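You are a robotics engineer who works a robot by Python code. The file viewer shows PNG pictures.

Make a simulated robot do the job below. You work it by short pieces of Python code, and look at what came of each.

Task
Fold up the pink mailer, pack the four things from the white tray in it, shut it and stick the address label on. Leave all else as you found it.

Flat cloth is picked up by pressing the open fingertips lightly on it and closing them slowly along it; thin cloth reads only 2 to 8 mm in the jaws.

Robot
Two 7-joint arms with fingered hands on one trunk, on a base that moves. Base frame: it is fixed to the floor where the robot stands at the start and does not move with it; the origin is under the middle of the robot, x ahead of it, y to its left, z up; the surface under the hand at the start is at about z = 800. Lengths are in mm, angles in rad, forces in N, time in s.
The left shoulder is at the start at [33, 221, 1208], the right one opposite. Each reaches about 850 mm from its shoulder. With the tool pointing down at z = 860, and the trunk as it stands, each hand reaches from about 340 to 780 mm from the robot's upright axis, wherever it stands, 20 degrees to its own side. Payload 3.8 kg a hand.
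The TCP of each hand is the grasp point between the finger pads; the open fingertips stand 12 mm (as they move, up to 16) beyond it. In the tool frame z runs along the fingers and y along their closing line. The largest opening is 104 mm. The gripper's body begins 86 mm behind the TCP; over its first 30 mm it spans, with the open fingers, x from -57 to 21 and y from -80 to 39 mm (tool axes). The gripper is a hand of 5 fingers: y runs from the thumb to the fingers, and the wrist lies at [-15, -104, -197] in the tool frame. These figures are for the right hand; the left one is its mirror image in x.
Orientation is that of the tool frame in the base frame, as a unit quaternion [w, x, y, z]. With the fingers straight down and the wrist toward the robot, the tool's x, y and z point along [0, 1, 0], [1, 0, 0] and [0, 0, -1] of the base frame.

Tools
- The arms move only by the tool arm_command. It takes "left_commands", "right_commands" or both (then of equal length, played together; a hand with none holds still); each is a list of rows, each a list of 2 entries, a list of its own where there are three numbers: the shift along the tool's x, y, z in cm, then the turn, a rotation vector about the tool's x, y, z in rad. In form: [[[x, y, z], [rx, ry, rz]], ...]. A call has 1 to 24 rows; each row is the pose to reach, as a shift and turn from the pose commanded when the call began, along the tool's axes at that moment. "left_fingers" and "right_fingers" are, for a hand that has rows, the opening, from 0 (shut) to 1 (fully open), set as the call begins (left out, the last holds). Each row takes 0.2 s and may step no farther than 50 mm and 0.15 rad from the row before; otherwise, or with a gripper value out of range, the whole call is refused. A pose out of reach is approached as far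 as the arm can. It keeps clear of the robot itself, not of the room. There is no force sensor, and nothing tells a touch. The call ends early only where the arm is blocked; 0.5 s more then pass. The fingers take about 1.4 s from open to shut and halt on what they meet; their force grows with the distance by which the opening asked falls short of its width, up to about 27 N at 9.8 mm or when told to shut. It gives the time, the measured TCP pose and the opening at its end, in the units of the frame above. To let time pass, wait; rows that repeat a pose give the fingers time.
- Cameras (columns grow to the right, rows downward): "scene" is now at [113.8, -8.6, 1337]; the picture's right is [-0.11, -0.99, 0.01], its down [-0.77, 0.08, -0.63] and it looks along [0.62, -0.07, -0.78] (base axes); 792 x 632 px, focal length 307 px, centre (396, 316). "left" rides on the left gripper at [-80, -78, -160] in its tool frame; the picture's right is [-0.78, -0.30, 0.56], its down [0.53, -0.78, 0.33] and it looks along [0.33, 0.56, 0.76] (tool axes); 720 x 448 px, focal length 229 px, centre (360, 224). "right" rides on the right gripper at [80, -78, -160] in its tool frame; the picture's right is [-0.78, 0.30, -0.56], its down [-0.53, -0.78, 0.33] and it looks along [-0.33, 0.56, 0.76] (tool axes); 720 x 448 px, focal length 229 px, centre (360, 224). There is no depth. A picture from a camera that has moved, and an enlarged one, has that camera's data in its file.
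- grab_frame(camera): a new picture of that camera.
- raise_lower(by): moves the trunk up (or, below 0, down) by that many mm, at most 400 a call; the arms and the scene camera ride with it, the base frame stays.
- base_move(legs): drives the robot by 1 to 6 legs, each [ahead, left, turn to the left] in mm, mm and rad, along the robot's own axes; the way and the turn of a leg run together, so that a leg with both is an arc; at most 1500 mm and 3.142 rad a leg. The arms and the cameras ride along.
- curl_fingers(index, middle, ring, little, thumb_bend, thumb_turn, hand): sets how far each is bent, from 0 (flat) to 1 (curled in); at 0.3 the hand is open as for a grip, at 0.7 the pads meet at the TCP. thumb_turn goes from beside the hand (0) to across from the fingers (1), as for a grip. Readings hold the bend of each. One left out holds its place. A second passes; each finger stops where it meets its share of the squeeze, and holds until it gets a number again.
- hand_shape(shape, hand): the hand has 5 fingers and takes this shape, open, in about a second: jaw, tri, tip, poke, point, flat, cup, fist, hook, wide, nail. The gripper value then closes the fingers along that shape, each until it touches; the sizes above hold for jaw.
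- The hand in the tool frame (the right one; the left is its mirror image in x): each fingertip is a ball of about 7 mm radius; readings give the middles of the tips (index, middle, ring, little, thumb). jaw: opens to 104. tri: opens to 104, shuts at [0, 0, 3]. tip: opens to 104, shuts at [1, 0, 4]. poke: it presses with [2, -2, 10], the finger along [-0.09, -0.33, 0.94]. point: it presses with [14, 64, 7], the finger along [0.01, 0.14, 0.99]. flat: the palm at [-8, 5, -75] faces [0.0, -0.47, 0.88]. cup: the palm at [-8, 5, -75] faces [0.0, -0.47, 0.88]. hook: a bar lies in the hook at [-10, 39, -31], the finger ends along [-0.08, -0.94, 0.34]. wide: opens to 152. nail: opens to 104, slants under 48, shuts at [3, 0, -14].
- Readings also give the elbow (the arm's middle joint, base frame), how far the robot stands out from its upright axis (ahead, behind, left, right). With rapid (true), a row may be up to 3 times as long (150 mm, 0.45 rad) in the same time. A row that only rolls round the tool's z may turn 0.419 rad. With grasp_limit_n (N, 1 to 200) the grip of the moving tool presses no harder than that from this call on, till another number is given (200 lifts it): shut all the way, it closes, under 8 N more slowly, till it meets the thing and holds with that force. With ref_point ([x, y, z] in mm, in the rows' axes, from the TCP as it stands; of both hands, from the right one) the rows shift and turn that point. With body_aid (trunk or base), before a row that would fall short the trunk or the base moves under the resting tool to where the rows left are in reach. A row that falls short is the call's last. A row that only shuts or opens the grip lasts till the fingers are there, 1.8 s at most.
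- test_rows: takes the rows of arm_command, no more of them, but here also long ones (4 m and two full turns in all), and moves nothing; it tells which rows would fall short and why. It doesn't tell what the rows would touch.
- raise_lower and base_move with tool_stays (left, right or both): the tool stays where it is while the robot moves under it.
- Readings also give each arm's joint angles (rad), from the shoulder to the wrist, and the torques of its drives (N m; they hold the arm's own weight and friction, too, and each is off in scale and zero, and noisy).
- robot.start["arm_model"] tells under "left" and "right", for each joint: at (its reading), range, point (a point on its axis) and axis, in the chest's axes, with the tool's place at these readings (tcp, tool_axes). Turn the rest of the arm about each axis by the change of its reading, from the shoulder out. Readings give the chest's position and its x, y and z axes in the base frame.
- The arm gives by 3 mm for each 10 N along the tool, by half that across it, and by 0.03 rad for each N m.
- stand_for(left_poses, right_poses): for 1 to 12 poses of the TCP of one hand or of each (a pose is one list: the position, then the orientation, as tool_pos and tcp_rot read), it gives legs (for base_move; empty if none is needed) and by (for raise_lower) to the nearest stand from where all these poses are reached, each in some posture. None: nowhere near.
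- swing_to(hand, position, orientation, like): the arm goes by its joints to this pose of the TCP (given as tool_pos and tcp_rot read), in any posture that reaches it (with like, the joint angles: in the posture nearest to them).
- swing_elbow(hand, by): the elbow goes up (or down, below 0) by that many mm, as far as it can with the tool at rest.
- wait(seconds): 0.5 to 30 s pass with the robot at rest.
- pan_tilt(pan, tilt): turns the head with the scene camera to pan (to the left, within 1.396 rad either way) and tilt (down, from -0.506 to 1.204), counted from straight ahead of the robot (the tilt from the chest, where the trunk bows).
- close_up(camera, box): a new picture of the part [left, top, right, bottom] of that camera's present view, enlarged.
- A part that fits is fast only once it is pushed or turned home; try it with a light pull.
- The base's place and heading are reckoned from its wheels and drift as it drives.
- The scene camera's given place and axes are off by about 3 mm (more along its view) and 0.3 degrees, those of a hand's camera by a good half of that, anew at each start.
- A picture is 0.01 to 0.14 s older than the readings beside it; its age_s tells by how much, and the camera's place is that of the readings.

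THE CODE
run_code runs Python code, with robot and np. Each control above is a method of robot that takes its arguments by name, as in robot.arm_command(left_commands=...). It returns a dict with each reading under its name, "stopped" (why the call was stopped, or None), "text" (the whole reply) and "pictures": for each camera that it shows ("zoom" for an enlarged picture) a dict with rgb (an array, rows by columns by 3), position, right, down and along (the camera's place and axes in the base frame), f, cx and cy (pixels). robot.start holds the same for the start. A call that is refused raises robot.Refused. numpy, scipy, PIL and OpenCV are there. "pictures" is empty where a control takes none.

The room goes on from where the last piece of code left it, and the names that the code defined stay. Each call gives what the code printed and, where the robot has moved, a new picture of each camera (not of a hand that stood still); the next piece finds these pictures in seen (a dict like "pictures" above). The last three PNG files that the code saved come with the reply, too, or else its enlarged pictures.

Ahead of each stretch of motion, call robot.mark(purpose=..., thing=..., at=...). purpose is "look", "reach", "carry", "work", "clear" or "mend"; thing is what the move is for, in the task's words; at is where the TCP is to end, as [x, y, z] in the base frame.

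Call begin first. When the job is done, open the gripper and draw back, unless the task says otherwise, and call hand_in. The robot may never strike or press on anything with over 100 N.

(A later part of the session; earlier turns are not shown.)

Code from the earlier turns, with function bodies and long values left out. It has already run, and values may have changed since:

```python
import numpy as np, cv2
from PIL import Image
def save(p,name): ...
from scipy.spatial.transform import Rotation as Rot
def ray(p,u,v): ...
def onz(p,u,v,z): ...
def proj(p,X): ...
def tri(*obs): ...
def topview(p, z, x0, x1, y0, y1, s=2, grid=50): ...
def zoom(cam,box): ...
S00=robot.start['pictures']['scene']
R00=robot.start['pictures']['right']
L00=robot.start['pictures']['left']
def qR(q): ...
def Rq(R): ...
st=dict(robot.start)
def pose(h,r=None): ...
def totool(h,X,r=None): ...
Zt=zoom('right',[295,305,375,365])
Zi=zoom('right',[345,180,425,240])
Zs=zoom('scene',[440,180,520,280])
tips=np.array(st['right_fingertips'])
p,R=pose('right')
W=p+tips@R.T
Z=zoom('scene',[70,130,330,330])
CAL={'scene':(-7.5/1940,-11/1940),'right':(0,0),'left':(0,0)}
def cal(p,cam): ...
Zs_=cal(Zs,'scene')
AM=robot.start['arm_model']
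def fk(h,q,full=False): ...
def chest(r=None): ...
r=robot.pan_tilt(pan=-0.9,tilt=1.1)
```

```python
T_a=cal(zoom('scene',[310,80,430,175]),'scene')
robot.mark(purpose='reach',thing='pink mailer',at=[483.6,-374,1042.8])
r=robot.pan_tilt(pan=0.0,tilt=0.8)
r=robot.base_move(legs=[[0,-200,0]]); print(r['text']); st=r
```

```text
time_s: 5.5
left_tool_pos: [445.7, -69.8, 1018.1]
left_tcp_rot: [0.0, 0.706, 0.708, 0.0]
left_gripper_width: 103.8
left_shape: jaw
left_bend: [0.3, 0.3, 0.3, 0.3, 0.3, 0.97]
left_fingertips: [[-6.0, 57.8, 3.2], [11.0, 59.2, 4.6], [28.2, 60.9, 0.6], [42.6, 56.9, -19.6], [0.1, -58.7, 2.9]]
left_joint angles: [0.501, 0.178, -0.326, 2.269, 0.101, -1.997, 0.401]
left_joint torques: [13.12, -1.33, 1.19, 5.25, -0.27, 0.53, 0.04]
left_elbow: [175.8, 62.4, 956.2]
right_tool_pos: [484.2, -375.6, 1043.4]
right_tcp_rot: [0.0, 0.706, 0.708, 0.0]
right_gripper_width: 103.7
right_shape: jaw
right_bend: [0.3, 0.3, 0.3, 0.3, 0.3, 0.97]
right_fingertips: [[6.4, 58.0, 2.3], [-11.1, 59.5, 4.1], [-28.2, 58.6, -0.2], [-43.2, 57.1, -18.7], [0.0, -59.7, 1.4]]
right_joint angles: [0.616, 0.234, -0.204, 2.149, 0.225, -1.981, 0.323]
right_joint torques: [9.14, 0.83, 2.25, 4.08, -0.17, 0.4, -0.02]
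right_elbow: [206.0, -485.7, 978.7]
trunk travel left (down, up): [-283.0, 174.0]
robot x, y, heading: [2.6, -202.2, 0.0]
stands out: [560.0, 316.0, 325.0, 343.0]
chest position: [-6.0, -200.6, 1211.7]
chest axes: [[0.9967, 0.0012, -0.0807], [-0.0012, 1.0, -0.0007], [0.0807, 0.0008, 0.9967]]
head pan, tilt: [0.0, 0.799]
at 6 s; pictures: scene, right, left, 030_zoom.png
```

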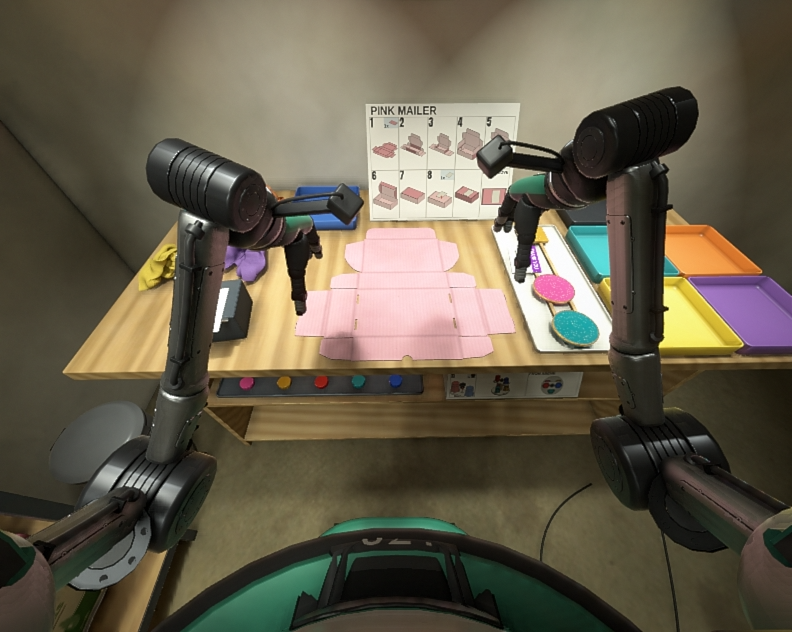

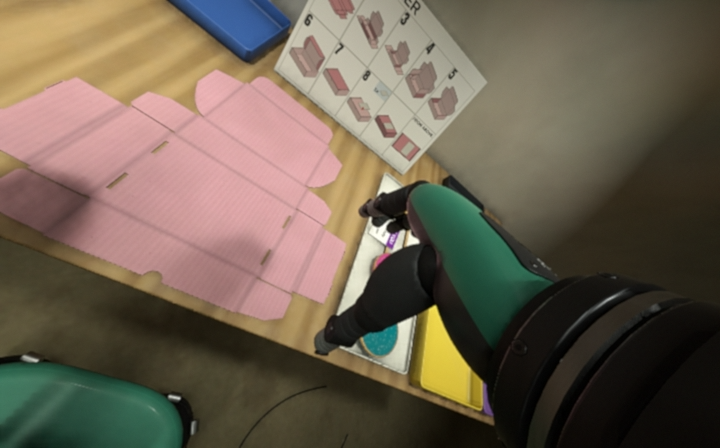

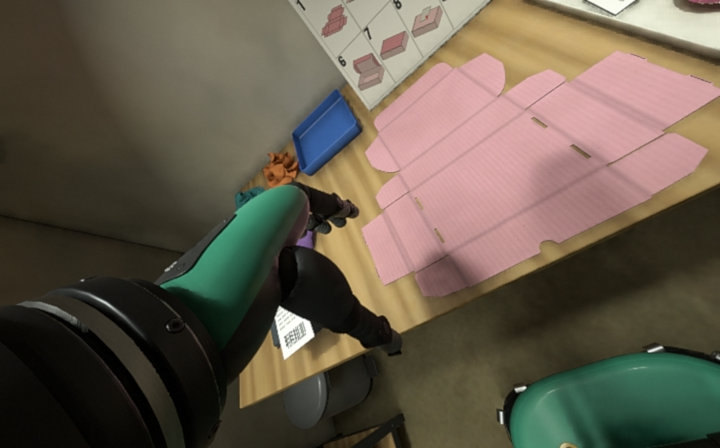

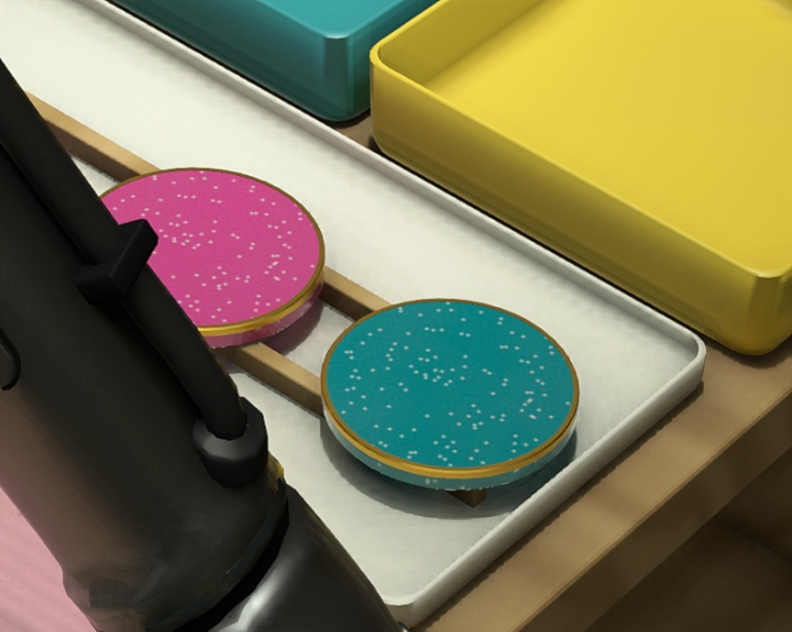

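```python
z=zoom('scene',[365,110,460,170]); save(z,'z1.png')
z=zoom('scene',[420,150,520,222]); save(z,'z2.png')
z=zoom('scene',[485,215,630,360]); save(z,'z3.png'); T_b=cal(z,'scene')
```

```text
at 6 s; pictures: z1.png, z2.png, z3.png
```

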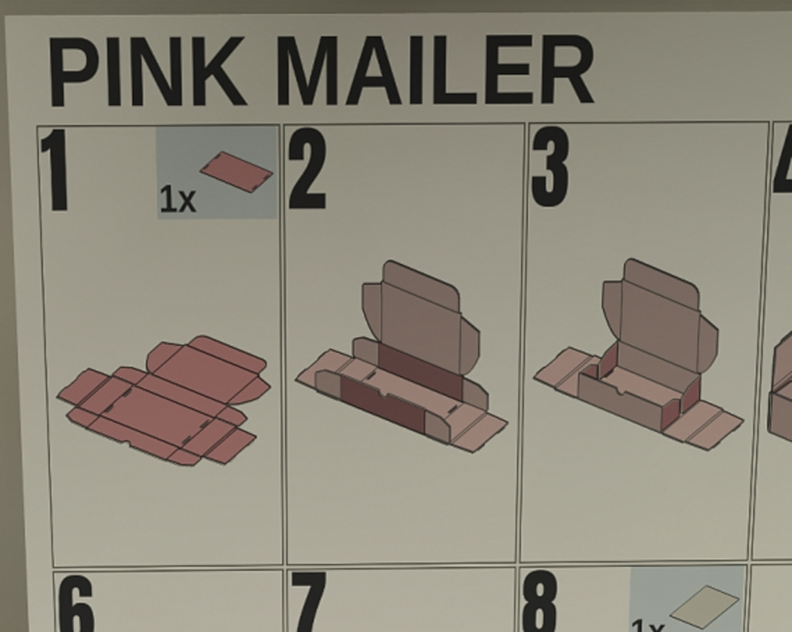

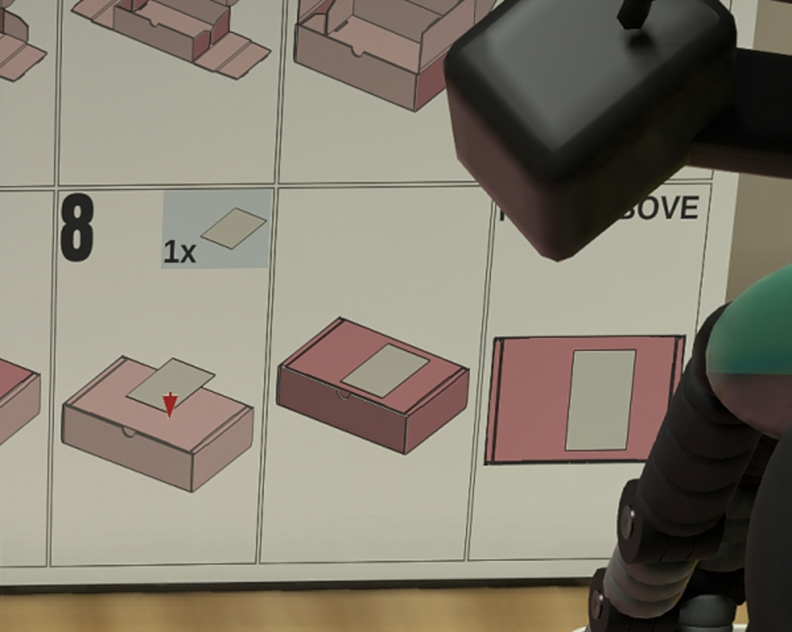

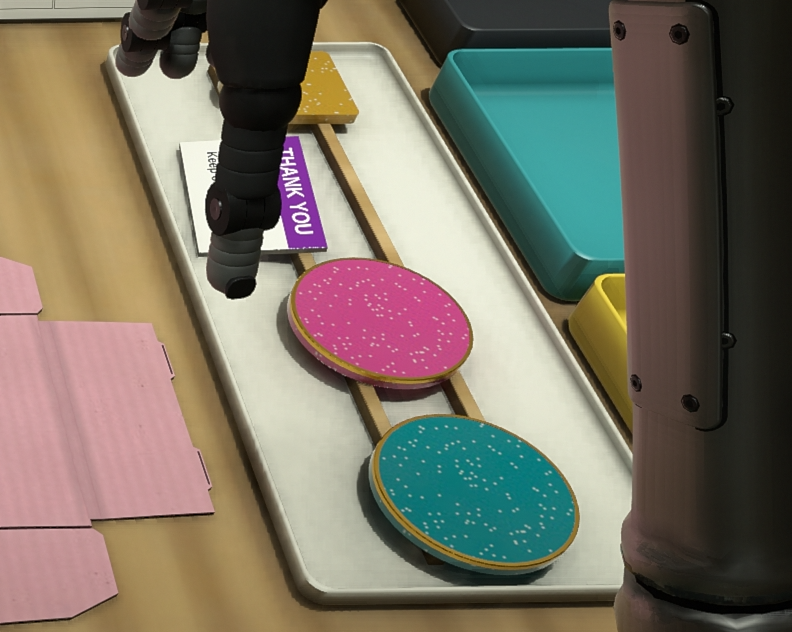

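```python
S2=cal(zoom('scene',[285,215,525,375]),'scene'); R2=zoom('right',[0,60,360,330]); L2=zoom('left',[350,40,720,310])
a=topview(S2,802,400,920,-490,50,s=1.8); b=topview(R2,802,400,920,-490,50,s=1.8)
Image.fromarray(a).save('t1.png');Image.fromarray(b).save('t2.png')
z=zoom('right',[365,100,445,180]); save(z,'t3.png')
```

```text
at 6 s; pictures: t1.png, t2.png, t3.png
```

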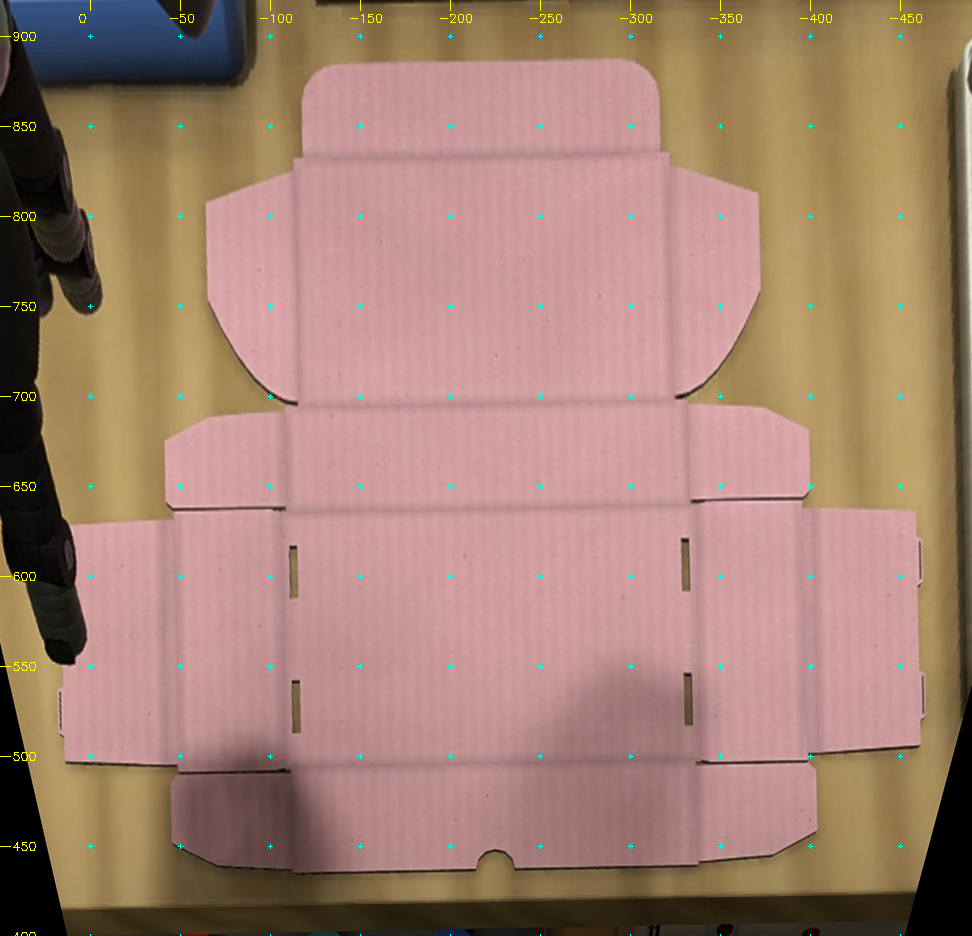

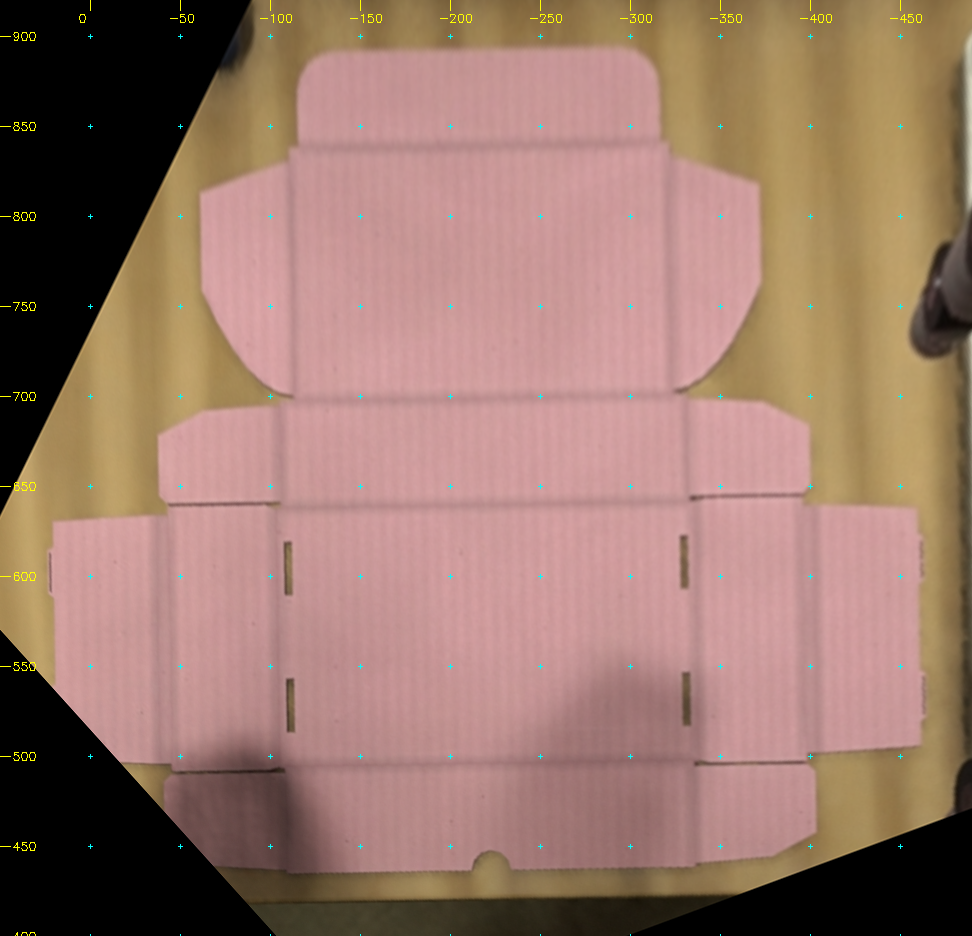

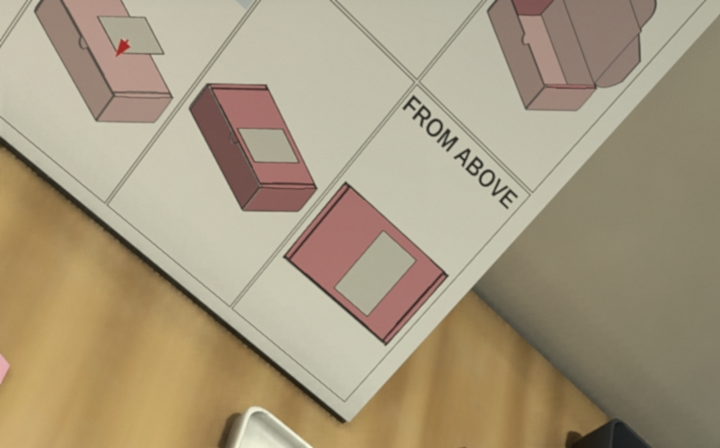

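```python
from scipy.spatial.transform import Slerp
D=np.pi/180
R0_=np.array([[0,1,0],[1,0,0],[0,0,-1.]]).T
def ori(yaw=0,pitch=0,roll=0):
    # pitch>0: fingers point forward; roll>0: fingers point to the left; then yaw (left positive)
    return Rot.from_euler('z',yaw*D).as_matrix()@Rot.from_euler('x',roll*D).as_matrix()@Rot.from_euler('y',-pitch*D).as_matrix()@R0_
CMD={h:pose(h) for h in ['left','right']}
def at(pt,R,off):
    # TCP pose that puts tool point off at pt
    return (np.asarray(pt,float)-R@np.asarray(off,float),R)
def seglen(a,b,v,w):
    return max(np.linalg.norm(b[0]-a[0])/v,Rot.from_matrix(a[1].T@b[1]).magnitude()/w,1e-6)
def resample(start,wps,v=45,w=0.135,n=None):
    P=[start]+list(wps); L=np.concatenate([[0],np.cumsum([seglen(P[i],P[i+1],v,w) for i in range(len(P)-1)])])
    if n is None: n=int(np.ceil(L[-1]-1e-6))
    n=max(n,1)
    s=np.linspace(0,L[-1],n+1)[1:]
    pos=np.stack([np.interp(s,L,[p[0][k] for p in P]) for k in range(3)],1)
    Rs=Slerp(L,Rot.from_matrix(np.array([p[1] for p in P])))(np.clip(s,0,L[-1])).as_matrix()
    return list(zip(pos,Rs))
def torows(c,ps):
    return [[list(map(float,c[1].T@(p-c[0])/10)),list(map(float,Rot.from_matrix(c[1].T@R).as_rotvec()))] for p,R in ps]
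def show(r,hs=('left','right')):
    print('t',r['time_s'],'stopped',r['stopped'])
    for h in hs:
        p,R=pose(h,r)
        print(h,'pos',p,'err',(p-CMD[h][0]).round(1),'roterr',(Rot.from_matrix(R@CMD[h][1].T).as_rotvec()/D).round(1),'w',r[h+'_gripper_width'],'q',r[h+'_joint angles'],'elbow',r[h+'_elbow'])
def tipsW(h,r=None):
    r=r or st; p,R=pose(h,r); return p+np.array(r[h+'_fingertips'])@R.T
def play(left=None,right=None,lf=None,rf=None,quiet=False,**kw):
    # left/right: lists of poses, one per row
    global st
    n=max(len(left or []),len(right or []))
    P={}
    for h,ps in (('left',left),('right',right)):
        if ps: P[h]=list(ps)+[ps[-1]]*(n-len(ps))
    for i in range(0,n,24):
        a={}
        for h in P:
            a[h+'_commands']=torows(CMD[h],P[h][i:i+24])
            f=lf if h=='left' else rf
            if f is not None and i==0: a[h+'_fingers']=float(f)
        r=robot.arm_command(**a,**kw); st=r
        for h in P: CMD[h]=P[h][min(i+24,n)-1]
        if r['stopped'] or 'short' in r['text']:
            print('!!',r['text']); return r
    if not quiet: show(r,list(P))
    return r
def path(h,wps,v=45,w=0.135,n=None,start=None): return resample(start or CMD[h],wps,v,w,n)
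def test(left=None,right=None):
    a={}
    for h,ps in (('left',left),('right',right)):
        if ps: a[h+'_commands']=torows(CMD[h],ps)
    print(robot.test_rows(**a)['text'])
from scipy.optimize import least_squares
def ik(h,P,q0=None,r=None,dz=0,dx=0,wq=0.5):
    c,C=chest(r); c=c+np.array([dx,0,dz]); p=C.T@(P[0]-c); R=C.T@P[1]
    rg=np.array(AM[h]['range']); q0=np.clip(np.array(q0 if q0 is not None else st[h+'_joint angles']),rg[:,0]+1e-3,rg[:,1]-1e-3)
    def f(q):
        a,b=fk(h,q); return np.concatenate([a-p,300*Rot.from_matrix(b@R.T).as_rotvec(),wq*(q-q0)])
    s=least_squares(f,q0,bounds=(rg[:,0],rg[:,1]))
    a,b,pts,axs=fk(h,s.x,True)
    return s.x,float(np.linalg.norm(s.fun[:6])),pts@C.T+c
for name,h,P in [('hold','left',(np.array([590,-150,812.]),ori(-60,0))),('hold0','left',(np.array([590,-150,812.]),ori(-30,0))),('nail','right',(np.array([460,-275,812.]),ori(0,20))),('nail45','right',(np.array([460,-275,840.]),ori(0,50))),
   ('sideR','right',(np.array([565,-430,815.]),ori(90,20))),('sideL','left',(np.array([565,-10,815.]),ori(-90,20))),('sideRin','right',(np.array([565,-320,830.]),ori(90,0))),('back','right',(np.array([730,-350,820.]),ori(45,40))),('back2','right',(np.array([680,-280,850.]),ori(0,0)))]:
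    q,e,pts=ik(h,P); print(name,q.round(2),round(e,1),'elbow',pts[3].round(0),'wrist',pts[5].round(0))
```

```text
hold [ 0.72  0.02 -0.27  1.1   0.65 -1.28 -0.85] 0.0 elbow [230.  18. 990.] wrist [ 551.  -52. 1009.]
hold0 [ 0.6   0.07 -0.4   1.33  0.35 -1.14 -0.15] 0.0 elbow [201.  30. 968.] wrist [ 507.  -85. 1009.]
nail [ 0.03  0.33 -0.63  2.01 -0.46 -1.03  0.85] 0.0 elbow [  43. -499.  926.] wrist [ 294. -290.  962.]
nail45 [ 0.26  0.63 -1.13  1.92 -1.16 -1.12  1.72] 0.0 elbow [  91. -573.  964.] wrist [ 242. -290.  887.]
sideR [ 1.11  0.26  0.26  0.22  0.83 -1.66 -1.99] 0.2 elbow [ 289. -503. 1089.] wrist [ 580. -596.  965.]
sideL [ 0.95  0.17  0.2   0.53  0.92 -1.69 -1.84] 0.0 elbow [ 271.   77. 1045.] wrist [580. 156. 965.]
sideRin [ 0.82  0.09 -0.14  0.98  0.81 -1.63 -1.43] 0.0 elbow [ 251. -443. 1013.] wrist [ 580. -424. 1027.]
back [ 1.06  0.08  0.48  0.19  1.21 -0.9  -1.92] 18.0 elbow [ 290. -459. 1070.] wrist [ 577. -500.  913.]
back2 [ 0.89 -0.04 -0.39  0.94  0.03 -1.11  0.38] 0.0 elbow [ 264. -399. 1028.] wrist [ 576. -295. 1047.]
at 6 s; pictures: none, as the robot has not moved
```

```python
robot.mark(purpose='reach',thing='front wall of the pink mailer',at=[450,-280,850])
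r=robot.hand_shape(shape='nail',hand='right'); st=r
print(r['right_fingertips'],r['right_bend'],r['right_gripper_width'])
PL=(np.array([585,-160,845.]),ori(-50,0)); PR=(np.array([450,-280,850.]),ori(0,15))
l=path('left',[PL],n=8); rr=path('right',[PR],n=8)
r=play(l,rr,lf=0.25,rf=0.42)
for h in ['left','right']: print(r[h+'_fingertips'],r[h+'_bend'])
```

```text
[[0.0, 58.3, 3.4], [-9.7, -3.5, -42.6], [-24.4, -7.6, -50.1], [-36.8, -8.0, -55.6], [0.0, -59.7, 1.4]] [0.31, 0.9, 0.92, 0.92, 0.3, 0.97] 103.5
t 8.5 stopped None
left pos [ 584.2 -160.2  845.7] err [-0.8 -0.2  0.7] roterr [ 0.3  0.1 -0. ] w 26.0 q [0.749, 0.204, -0.559, 1.302, 0.745, -1.203, -0.417] elbow [231.0, 65.0, 993.6]
right pos [ 451.1 -276.8  850.6] err [1.1 3.2 0.6] roterr [ 0.  -0.1 -0.2] w 44.5 q [0.038, 0.265, -0.564, 2.135, -0.337, -1.213, 0.665] elbow [48.1, -484.3, 920.8]
[[-5.7, 20.5, 3.5], [11.6, 19.6, 4.0], [26.6, 20.7, 0.0], [42.6, 23.4, -11.6], [0.5, -21.5, 2.8]] [0.6, 0.6, 0.6, 0.6, 0.6, 1.0]
[[1.4, 30.0, -13.6], [-9.4, -4.2, -48.0], [-25.2, -7.2, -56.0], [-36.1, -9.5, -61.7], [1.1, -30.2, -15.0]] [0.62, 0.93, 0.95, 0.96, 0.4, 1.0]
at 9 s; pictures: scene, right, left
```

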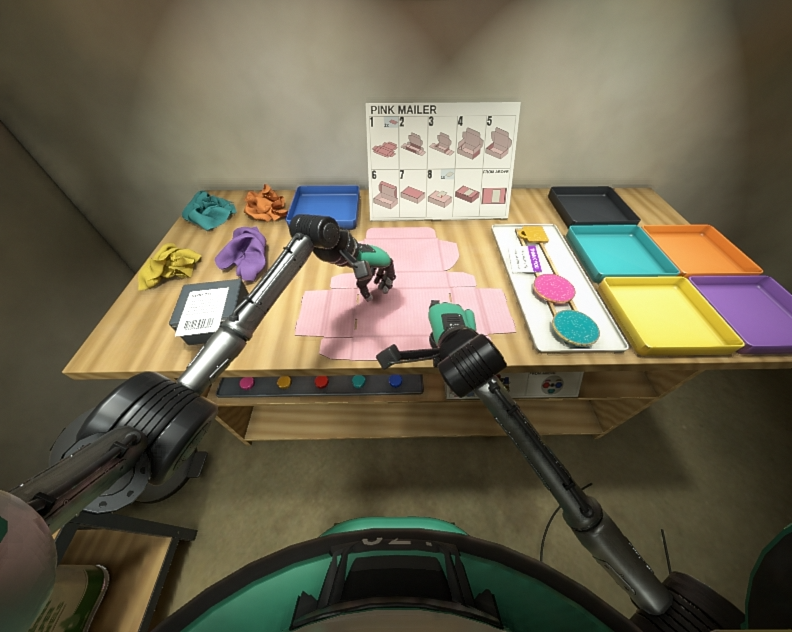

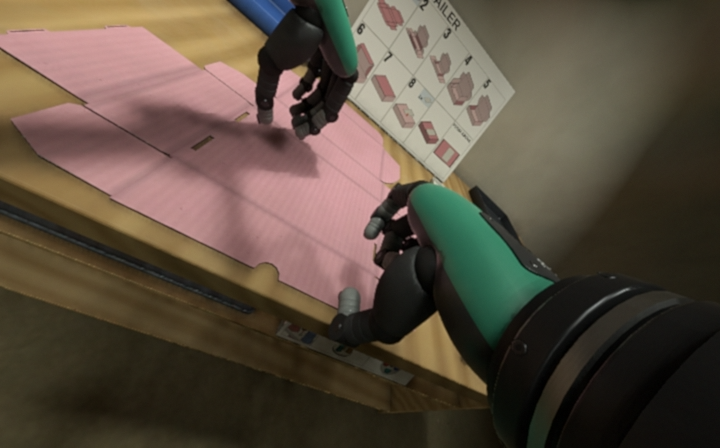

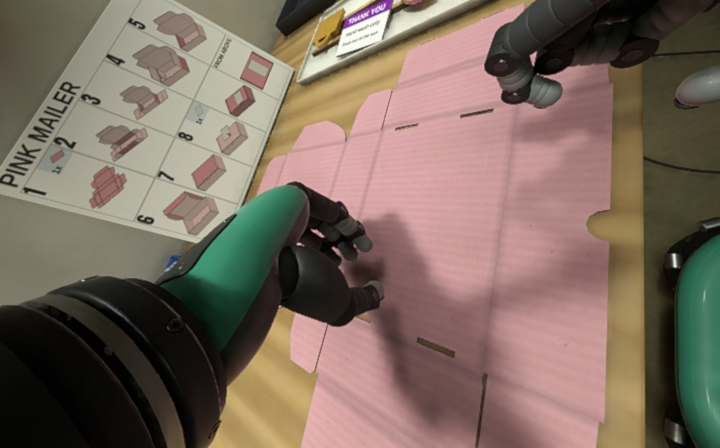

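```python
Za=zoom('right',[315,275,395,350]); save(Za,'z1.png')
Zb=zoom('left',[480,40,600,120]); save(Zb,'z2.png')
Zc=zoom('left',[650,55,720,120]); save(Zc,'z3.png')
TRAY_S=cal(zoom('scene',[485,215,635,360]),'scene'); TRAY_L=zoom('left',[290,0,450,100]); DISP_S=cal(zoom('scene',[160,270,260,355]),'scene')
CARD_S=cal(zoom('scene',[445,165,520,222]),'scene')
W=tipsW('right'); print(W.round(1)); print(proj(Za,W[4]),proj(Zb,W[0]),proj(Zc,W[4]))
```

```text
[[ 476.5 -275.5  871.6]
 [ 434.5 -286.2  895.8]
 [ 429.5 -302.   902.8]
 [ 425.7 -312.9  907.7]
 [ 418.  -275.6  857.2]]
[329.12745861 137.75250692] [402.19964341 319.74174379] [642.98871491 232.37963737]
at 9 s; pictures: z1.png, z2.png, z3.png
```

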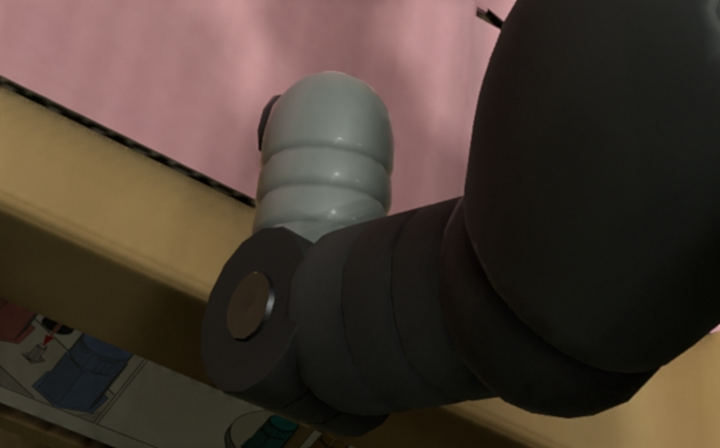

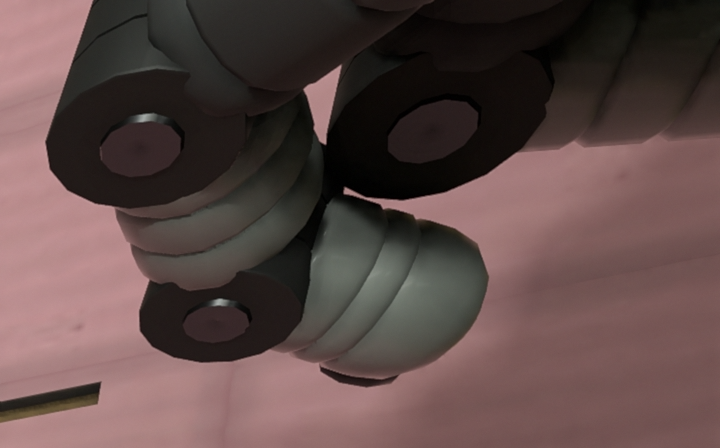

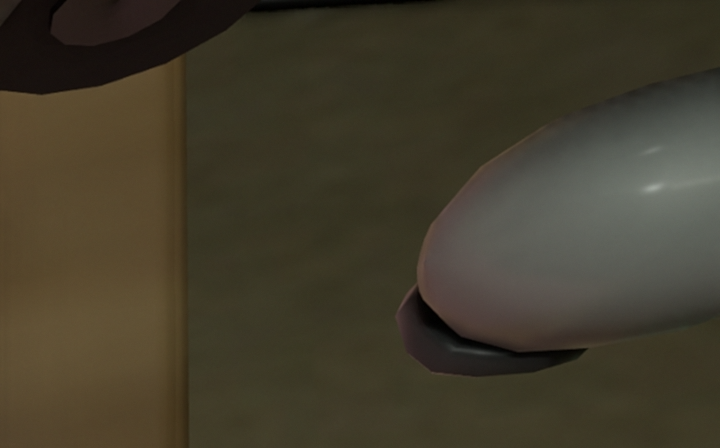

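```python
S3=cal(zoom('scene',[310,270,430,365]),'scene'); R3=zoom('right',[100,90,300,290]); L3=zoom('left',[400,190,660,420])
ims=[topview(p,802,410,570,-250,-80,s=3,grid=10) for p in (S3,R3,L3)]
Image.fromarray(np.hstack(ims)).save('t1.png')
for p in (S3,R3,L3): print(p['position'])
```

```text
[ 115.6 -201.  1336.9]
[ 334.3 -198.3  985.8]
[ 474.3 -151.8 1006.6]
at 9 s; pictures: t1.png
```

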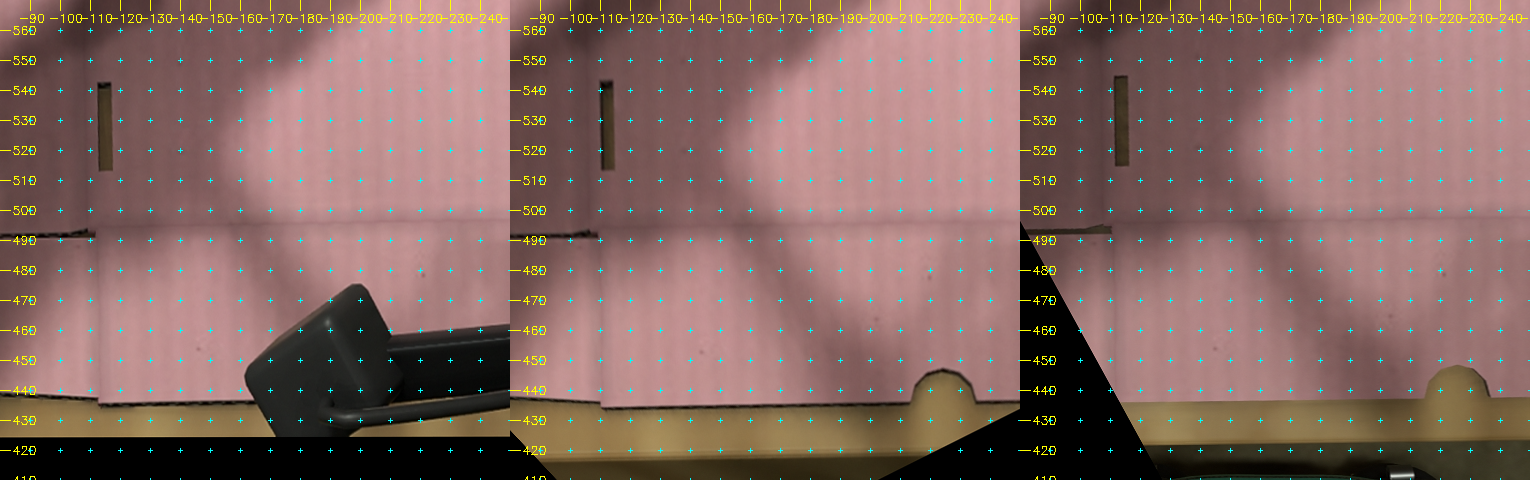

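```python
def sync(h,g=0.5):
    p,R=pose(h); c=CMD[h]
    CMD[h]=(c[0]+g*(p-c[0]),Rot.from_rotvec(g*Rot.from_matrix(R@c[1].T).as_rotvec()).as_matrix()@c[1])
sync('left');sync('right',0.6)
TH=np.array([1.1,-30.2,-15.0])
Rn=ori(0,8)
robot.mark(purpose='work',thing='front wall of the pink mailer',at=list(at([450,-277,808],Rn,TH)[0]))
l=path('left',[(np.array([585,-160,818.]),ori(-50,0))],n=2); l+=path('left',[(np.array([585,-160,810.5]),ori(-50,0))],n=2,start=l[-1])
rr=path('right',[at([427,-277,815],Rn,TH)],n=2); rr+=path('right',[at([427,-277,808],Rn,TH)],n=2,start=rr[-1])
rr+=path('right',[at([447,-277,808],Rn,TH)],n=5,start=rr[-1])
r=play(l,rr)
for h in ['left','right']: print(tipsW(h).round(1),r[h+'_bend'],r[h+'_joint torques'])
z=zoom('right',[300,230,420,350]); save(z,'z1.png')
z=zoom('left',[480,40,720,260]); save(z,'z2.png')
```

```text
t 10.8 stopped None
left pos [ 586.2 -161.1  814. ] err [ 1.2 -1.1  3.5] roterr [-0.3 -0.2  0.1] w 26.9 q [0.749, 0.215, -0.609, 1.222, 0.787, -1.096, -0.449] elbow [229.1, 65.0, 994.7]
right pos [ 477.4 -280.   798.1] err [-1.6 -1.9  0.8] roterr [-0.2 -0.1  0.1] w 43.5 q [0.134, 0.218, -0.532, 1.904, -0.22, -1.18, 0.623] elbow [76.9, -471.3, 920.1]
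[[ 595.1 -180.5  810.6]
 [ 607.7 -168.6  810.1]
 [ 619.9 -159.8  814.1]
 [ 633.8 -151.5  825.7]
 [ 575.  -145.7  812.3]] [0.61, 0.6, 0.6, 0.6, 0.6, 1.0] [12.51, -0.85, 1.57, 5.15, 0.47, -0.18, 0.04]
[[ 505.2 -278.5  815.8]
 [ 466.5 -289.3  845.1]
 [ 462.4 -305.1  852.6]
 [ 459.3 -315.9  857.9]
 [ 445.4 -278.9  808.7]] [0.62, 0.93, 0.95, 0.96, 0.4, 1.0] [6.31, -0.86, 2.19, 5.54, -0.58, 0.83, 0.07]
at 11 s; pictures: scene, right, left, z1.png, z2.png
```

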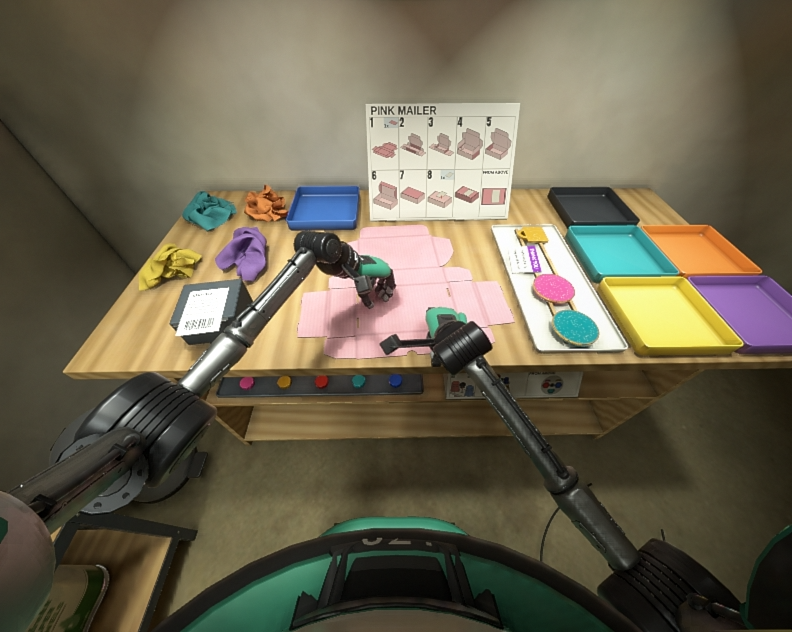

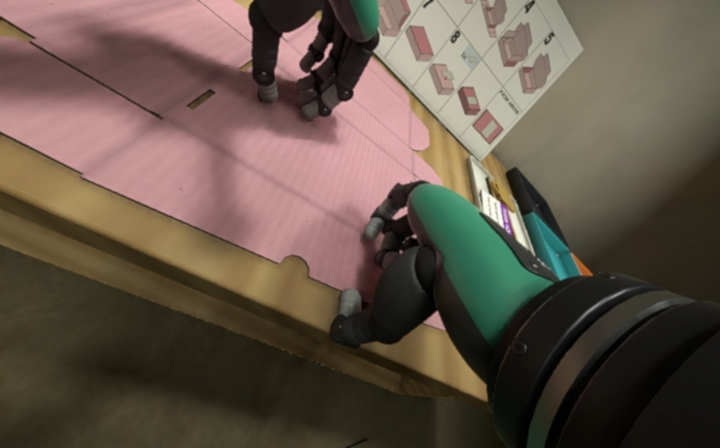

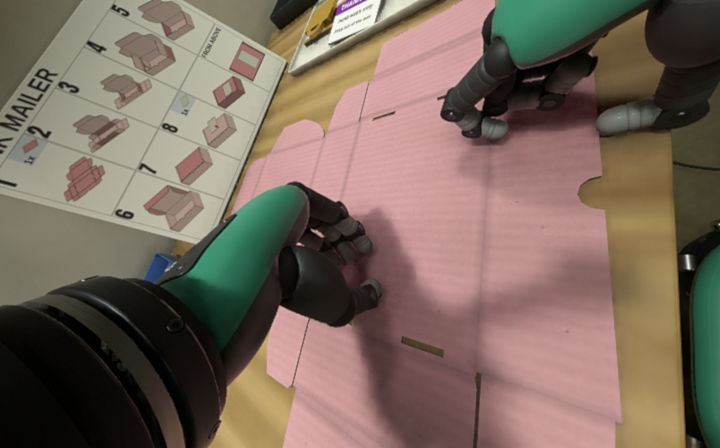

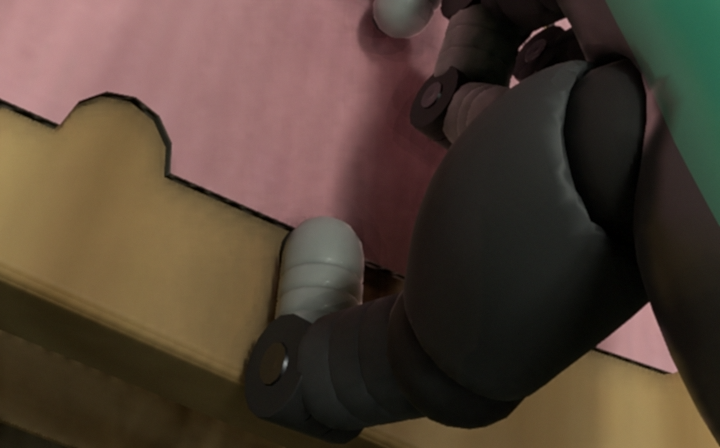

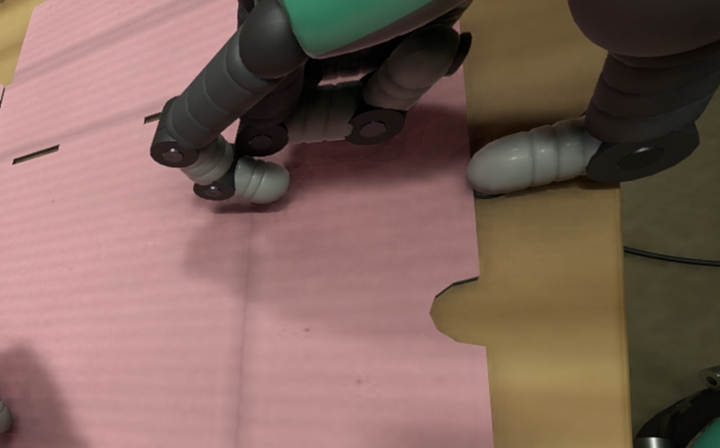

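```python
Rl=ori(-50,3.5)
PL=at(CMD['left'][0]+CMD['left'][1]@np.array([3,20,4])+[0,0,-0.5],Rl,[3,20,4])
robot.mark(purpose='work',thing='front wall of the pink mailer',at=list(at([455,-277,820],Rn,TH)[0]))
l=path('left',[PL],n=2)
rr=[CMD['right']]*2
rr+=path('right',[at([450,-277,808.3],Rn,TH),at([452.5,-277,812],Rn,TH),at([455,-277,818],Rn,TH)],n=6)
r=play(l,rr)
for h in ['left','right']: print(tipsW(h).round(1),r[h+'_bend'],r[h+'_joint torques'])
z=zoom('right',[260,230,420,350]); save(z,'z1.png')
z=zoom('left',[480,40,720,260]); save(z,'z2.png')
```

```text
t 12.9 stopped None
left pos [ 586.8 -159.6  816.3] err [1.9 0.2 7.5] roterr [-0.  -0.4  0. ] w 27.4 q [0.714, 0.232, -0.59, 1.258, 0.808, -1.049, -0.475] elbow [223.0, 70.4, 989.7]
right pos [ 484.7 -278.8  807.6] err [-2.3 -0.7  0.3] roterr [-0.1 -0.2  0.1] w 44.3 q [0.162, 0.208, -0.527, 1.901, -0.208, -1.199, 0.609] elbow [82.4, -467.1, 922.2]
[[ 595.8 -179.1  814.1]
 [ 608.4 -167.3  813.7]
 [ 620.4 -158.3  817.8]
 [ 633.9 -149.5  829.7]
 [ 574.3 -144.7  812.6]] [0.6, 0.6, 0.6, 0.6, 0.6, 1.0] [8.3, -1.08, -0.73, 2.56, 0.45, -0.75, 0.06]
[[ 512.5 -277.3  825.3]
 [ 473.7 -288.1  854.5]
 [ 469.6 -303.9  862. ]
 [ 466.6 -314.8  867.4]
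 [ 453.5 -278.   818.1]] [0.62, 0.93, 0.95, 0.96, 0.41, 1.0] [6.38, -1.48, 2.03, 6.14, -0.36, 0.37, -0.05]
at 13 s; pictures: scene, right, left, z1.png, z2.png
```

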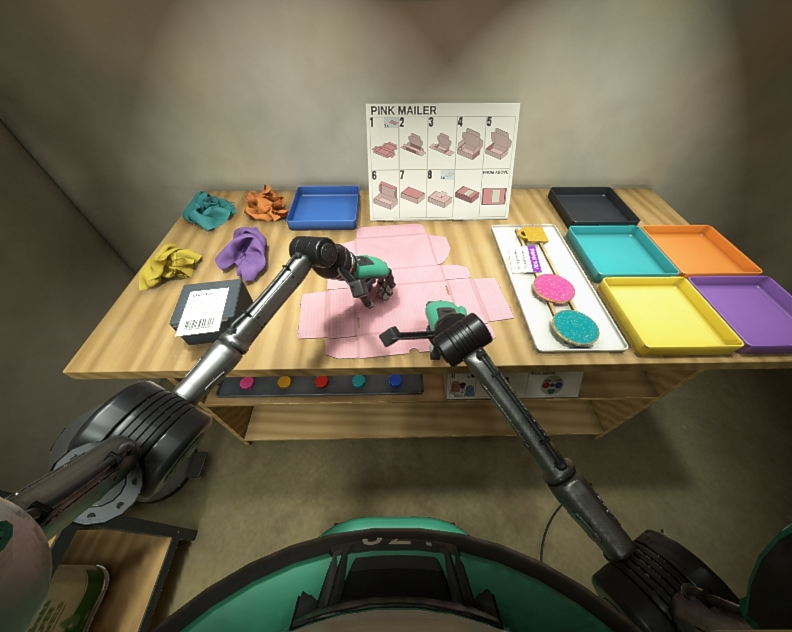

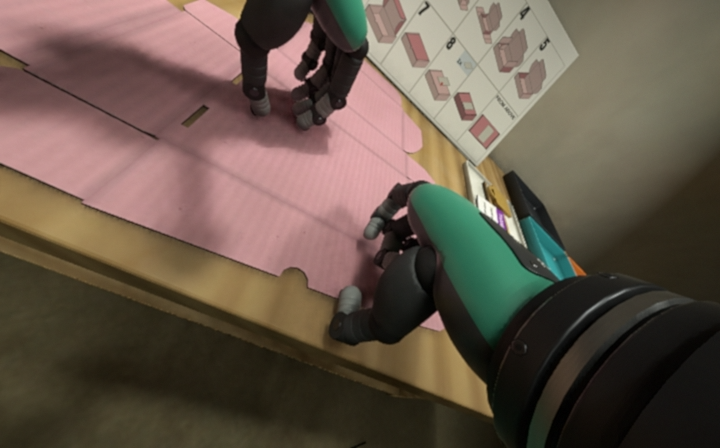

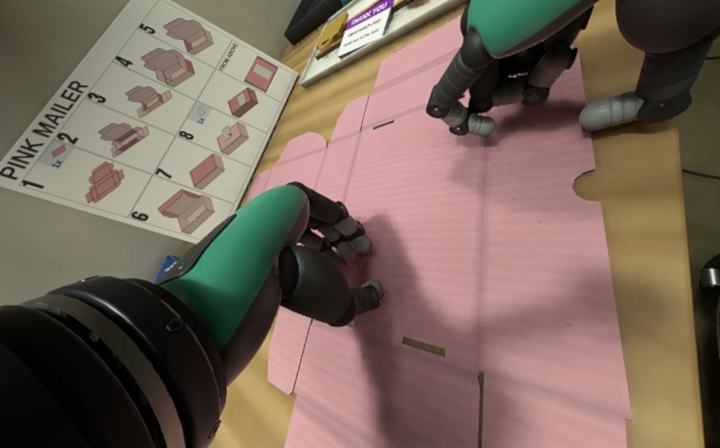

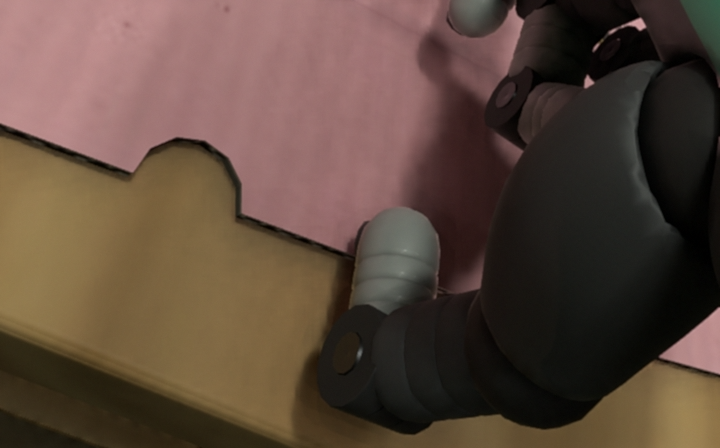

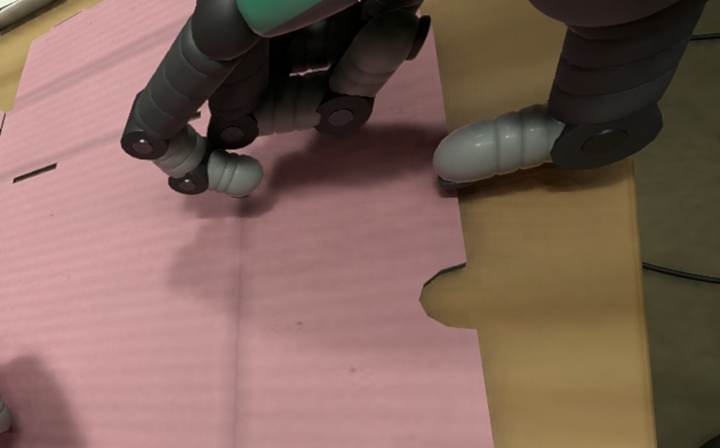

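```python
def rotax(axis,ang,pt):
    R=Rot.from_rotvec(np.array(axis,float)*ang*D).as_matrix(); T=np.eye(4); T[:3,:3]=R; T[:3,3]=np.array(pt,float)-R@np.array(pt,float); return T
A0=dict(F=0,B=0,eFL=0,eFR=0,eBL=0,eBR=0,oL=0,oR=0,tL=0,tR=0,iL=0,iR=0,lid=0,dL=0,dR=0,tuck=0)
def boxT(bp):
    T=np.eye(4); T[:3,:3]=Rot.from_euler('z',bp[2]*D).as_matrix(); T[:3,3]=[bp[0],bp[1],bp[3] if len(bp)>3 else 802.3]; return T
def panels(bp,T=None,**ang):
    a=dict(A0);a.update(ang); T=boxT(bp) if T is None else T; out={}
    def add(n,M,pts): out[n]=(M@np.array([[u,v,0,1] for u,v in pts],float).T).T[:,:3]
    add('floor',T,[(-71,-116),(-71,116),(71,116),(71,-116)])
    for i,(su,sv) in enumerate([(-1,1),(1,1),(-1,-1),(1,-1)]):
        add('slot%d'%i,T,[(su*37.6+du,sv*109.5+dv) for du,dv in [(-14.7,-2.4),(-14.7,2.4),(14.7,2.4),(14.7,-2.4)]])
    TF=T@rotax([0,1,0],a['F'],[-71,0,0]); TB=T@rotax([0,-1,0],a['B'],[71,0,0])
    add('F',TF,[(-71,-112.5),(-130.5,-112.5),(-130.5,-11),(-120,-5),(-120,5),(-130.5,11),(-130.5,112.5),(-71,112.5)])
    add('B',TB,[(71,-112.5),(131,-112.5),(131,112.5),(71,112.5)])
    TL=TB@rotax([0,-1,0],a['lid'],[131,0,0])
    add('lid',TL,[(131,-104.5),(268,-104.5),(268,104.5),(131,104.5)])
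    add('tuck',TL@rotax([0,-1,0],a['tuck'],[268,0,0]),[(268,-100),(305,-100),(317,-95),(322,-83),(322,83),(317,95),(305,100),(268,100)])
    for s,n in ((1,'L'),(-1,'R')):
        add('eF'+n,TF@rotax([s,0,0],a['eF'+n],[0,s*112.5,0]),[(-73.5,s*112.5),(-73.5,s*175),(-77,s*179),(-113,s*179),(-125.5,s*154),(-128,s*112.5)])
        add('eB'+n,TB@rotax([s,0,0],a['eB'+n],[0,s*112.5,0]),[(74,s*112.5),(74,s*175),(77.5,s*179),(113,s*179),(125.5,s*154),(128,s*112.5)])
        To=T@rotax([s,0,0],a['o'+n],[0,s*116,0]); Tt=To@rotax([s,0,0],a['t'+n],[0,s*175.5,0]); Ti=Tt@rotax([s,0,0],a['i'+n],[0,s*182,0])
        add('o'+n,To,[(-72.5,s*116),(-72.5,s*175.5),(72.5,s*175.5),(72.5,s*116)])
        add('t'+n,Tt,[(-68.5,s*175.5),(-68.5,s*182),(68.5,s*182),(68.5,s*175.5)])
        add('i'+n,Ti,[(-68.5,s*182),(-66,s*238.5),(-51,s*238.5),(-50,s*241),(-25,s*241),(-24,s*238.5),(24,s*238.5),(25,s*241),(50,s*241),(51,s*238.5),(66,s*238.5),(68.5,s*182)])
        add('d'+n,TL@rotax([s,0,0],a['d'+n],[0,s*104.5,0]),[(131,s*104.5),(136,s*118),(155,s*136),(191,s*154.5),(245,s*154.5),(261,s*104.5)])
    return out
def overlay(p,pn,col=(0,255,0),im=None,names=None):
    im=np.ascontiguousarray(p['rgb'].copy()) if im is None else im
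    for n,P in pn.items():
        if names and n not in names: continue
        if ((P-p['position'])@p['along']).min()<20: continue
        cv2.polylines(im,[np.round((proj(p,P)-0.5)*8).astype(np.int32)],True,col,1,cv2.LINE_AA,3)
    return im
def snap(cam,box=None):
    p=zoom(cam,box) if box is not None else robot.grab_frame(camera=cam)['pictures'][cam]
    return cal(p,cam)
def sv(im,n): Image.fromarray(im).save(n)
sv(overlay(S2,panels((566.7,-222.7,1.15))),'t1.png')
S4=snap('scene',[285,215,525,375])
sv(topview(S4,802.3,400,920,-490,50,s=1.8),'t2.png')
```

```text
at 13 s; pictures: t1.png, t2.png
```

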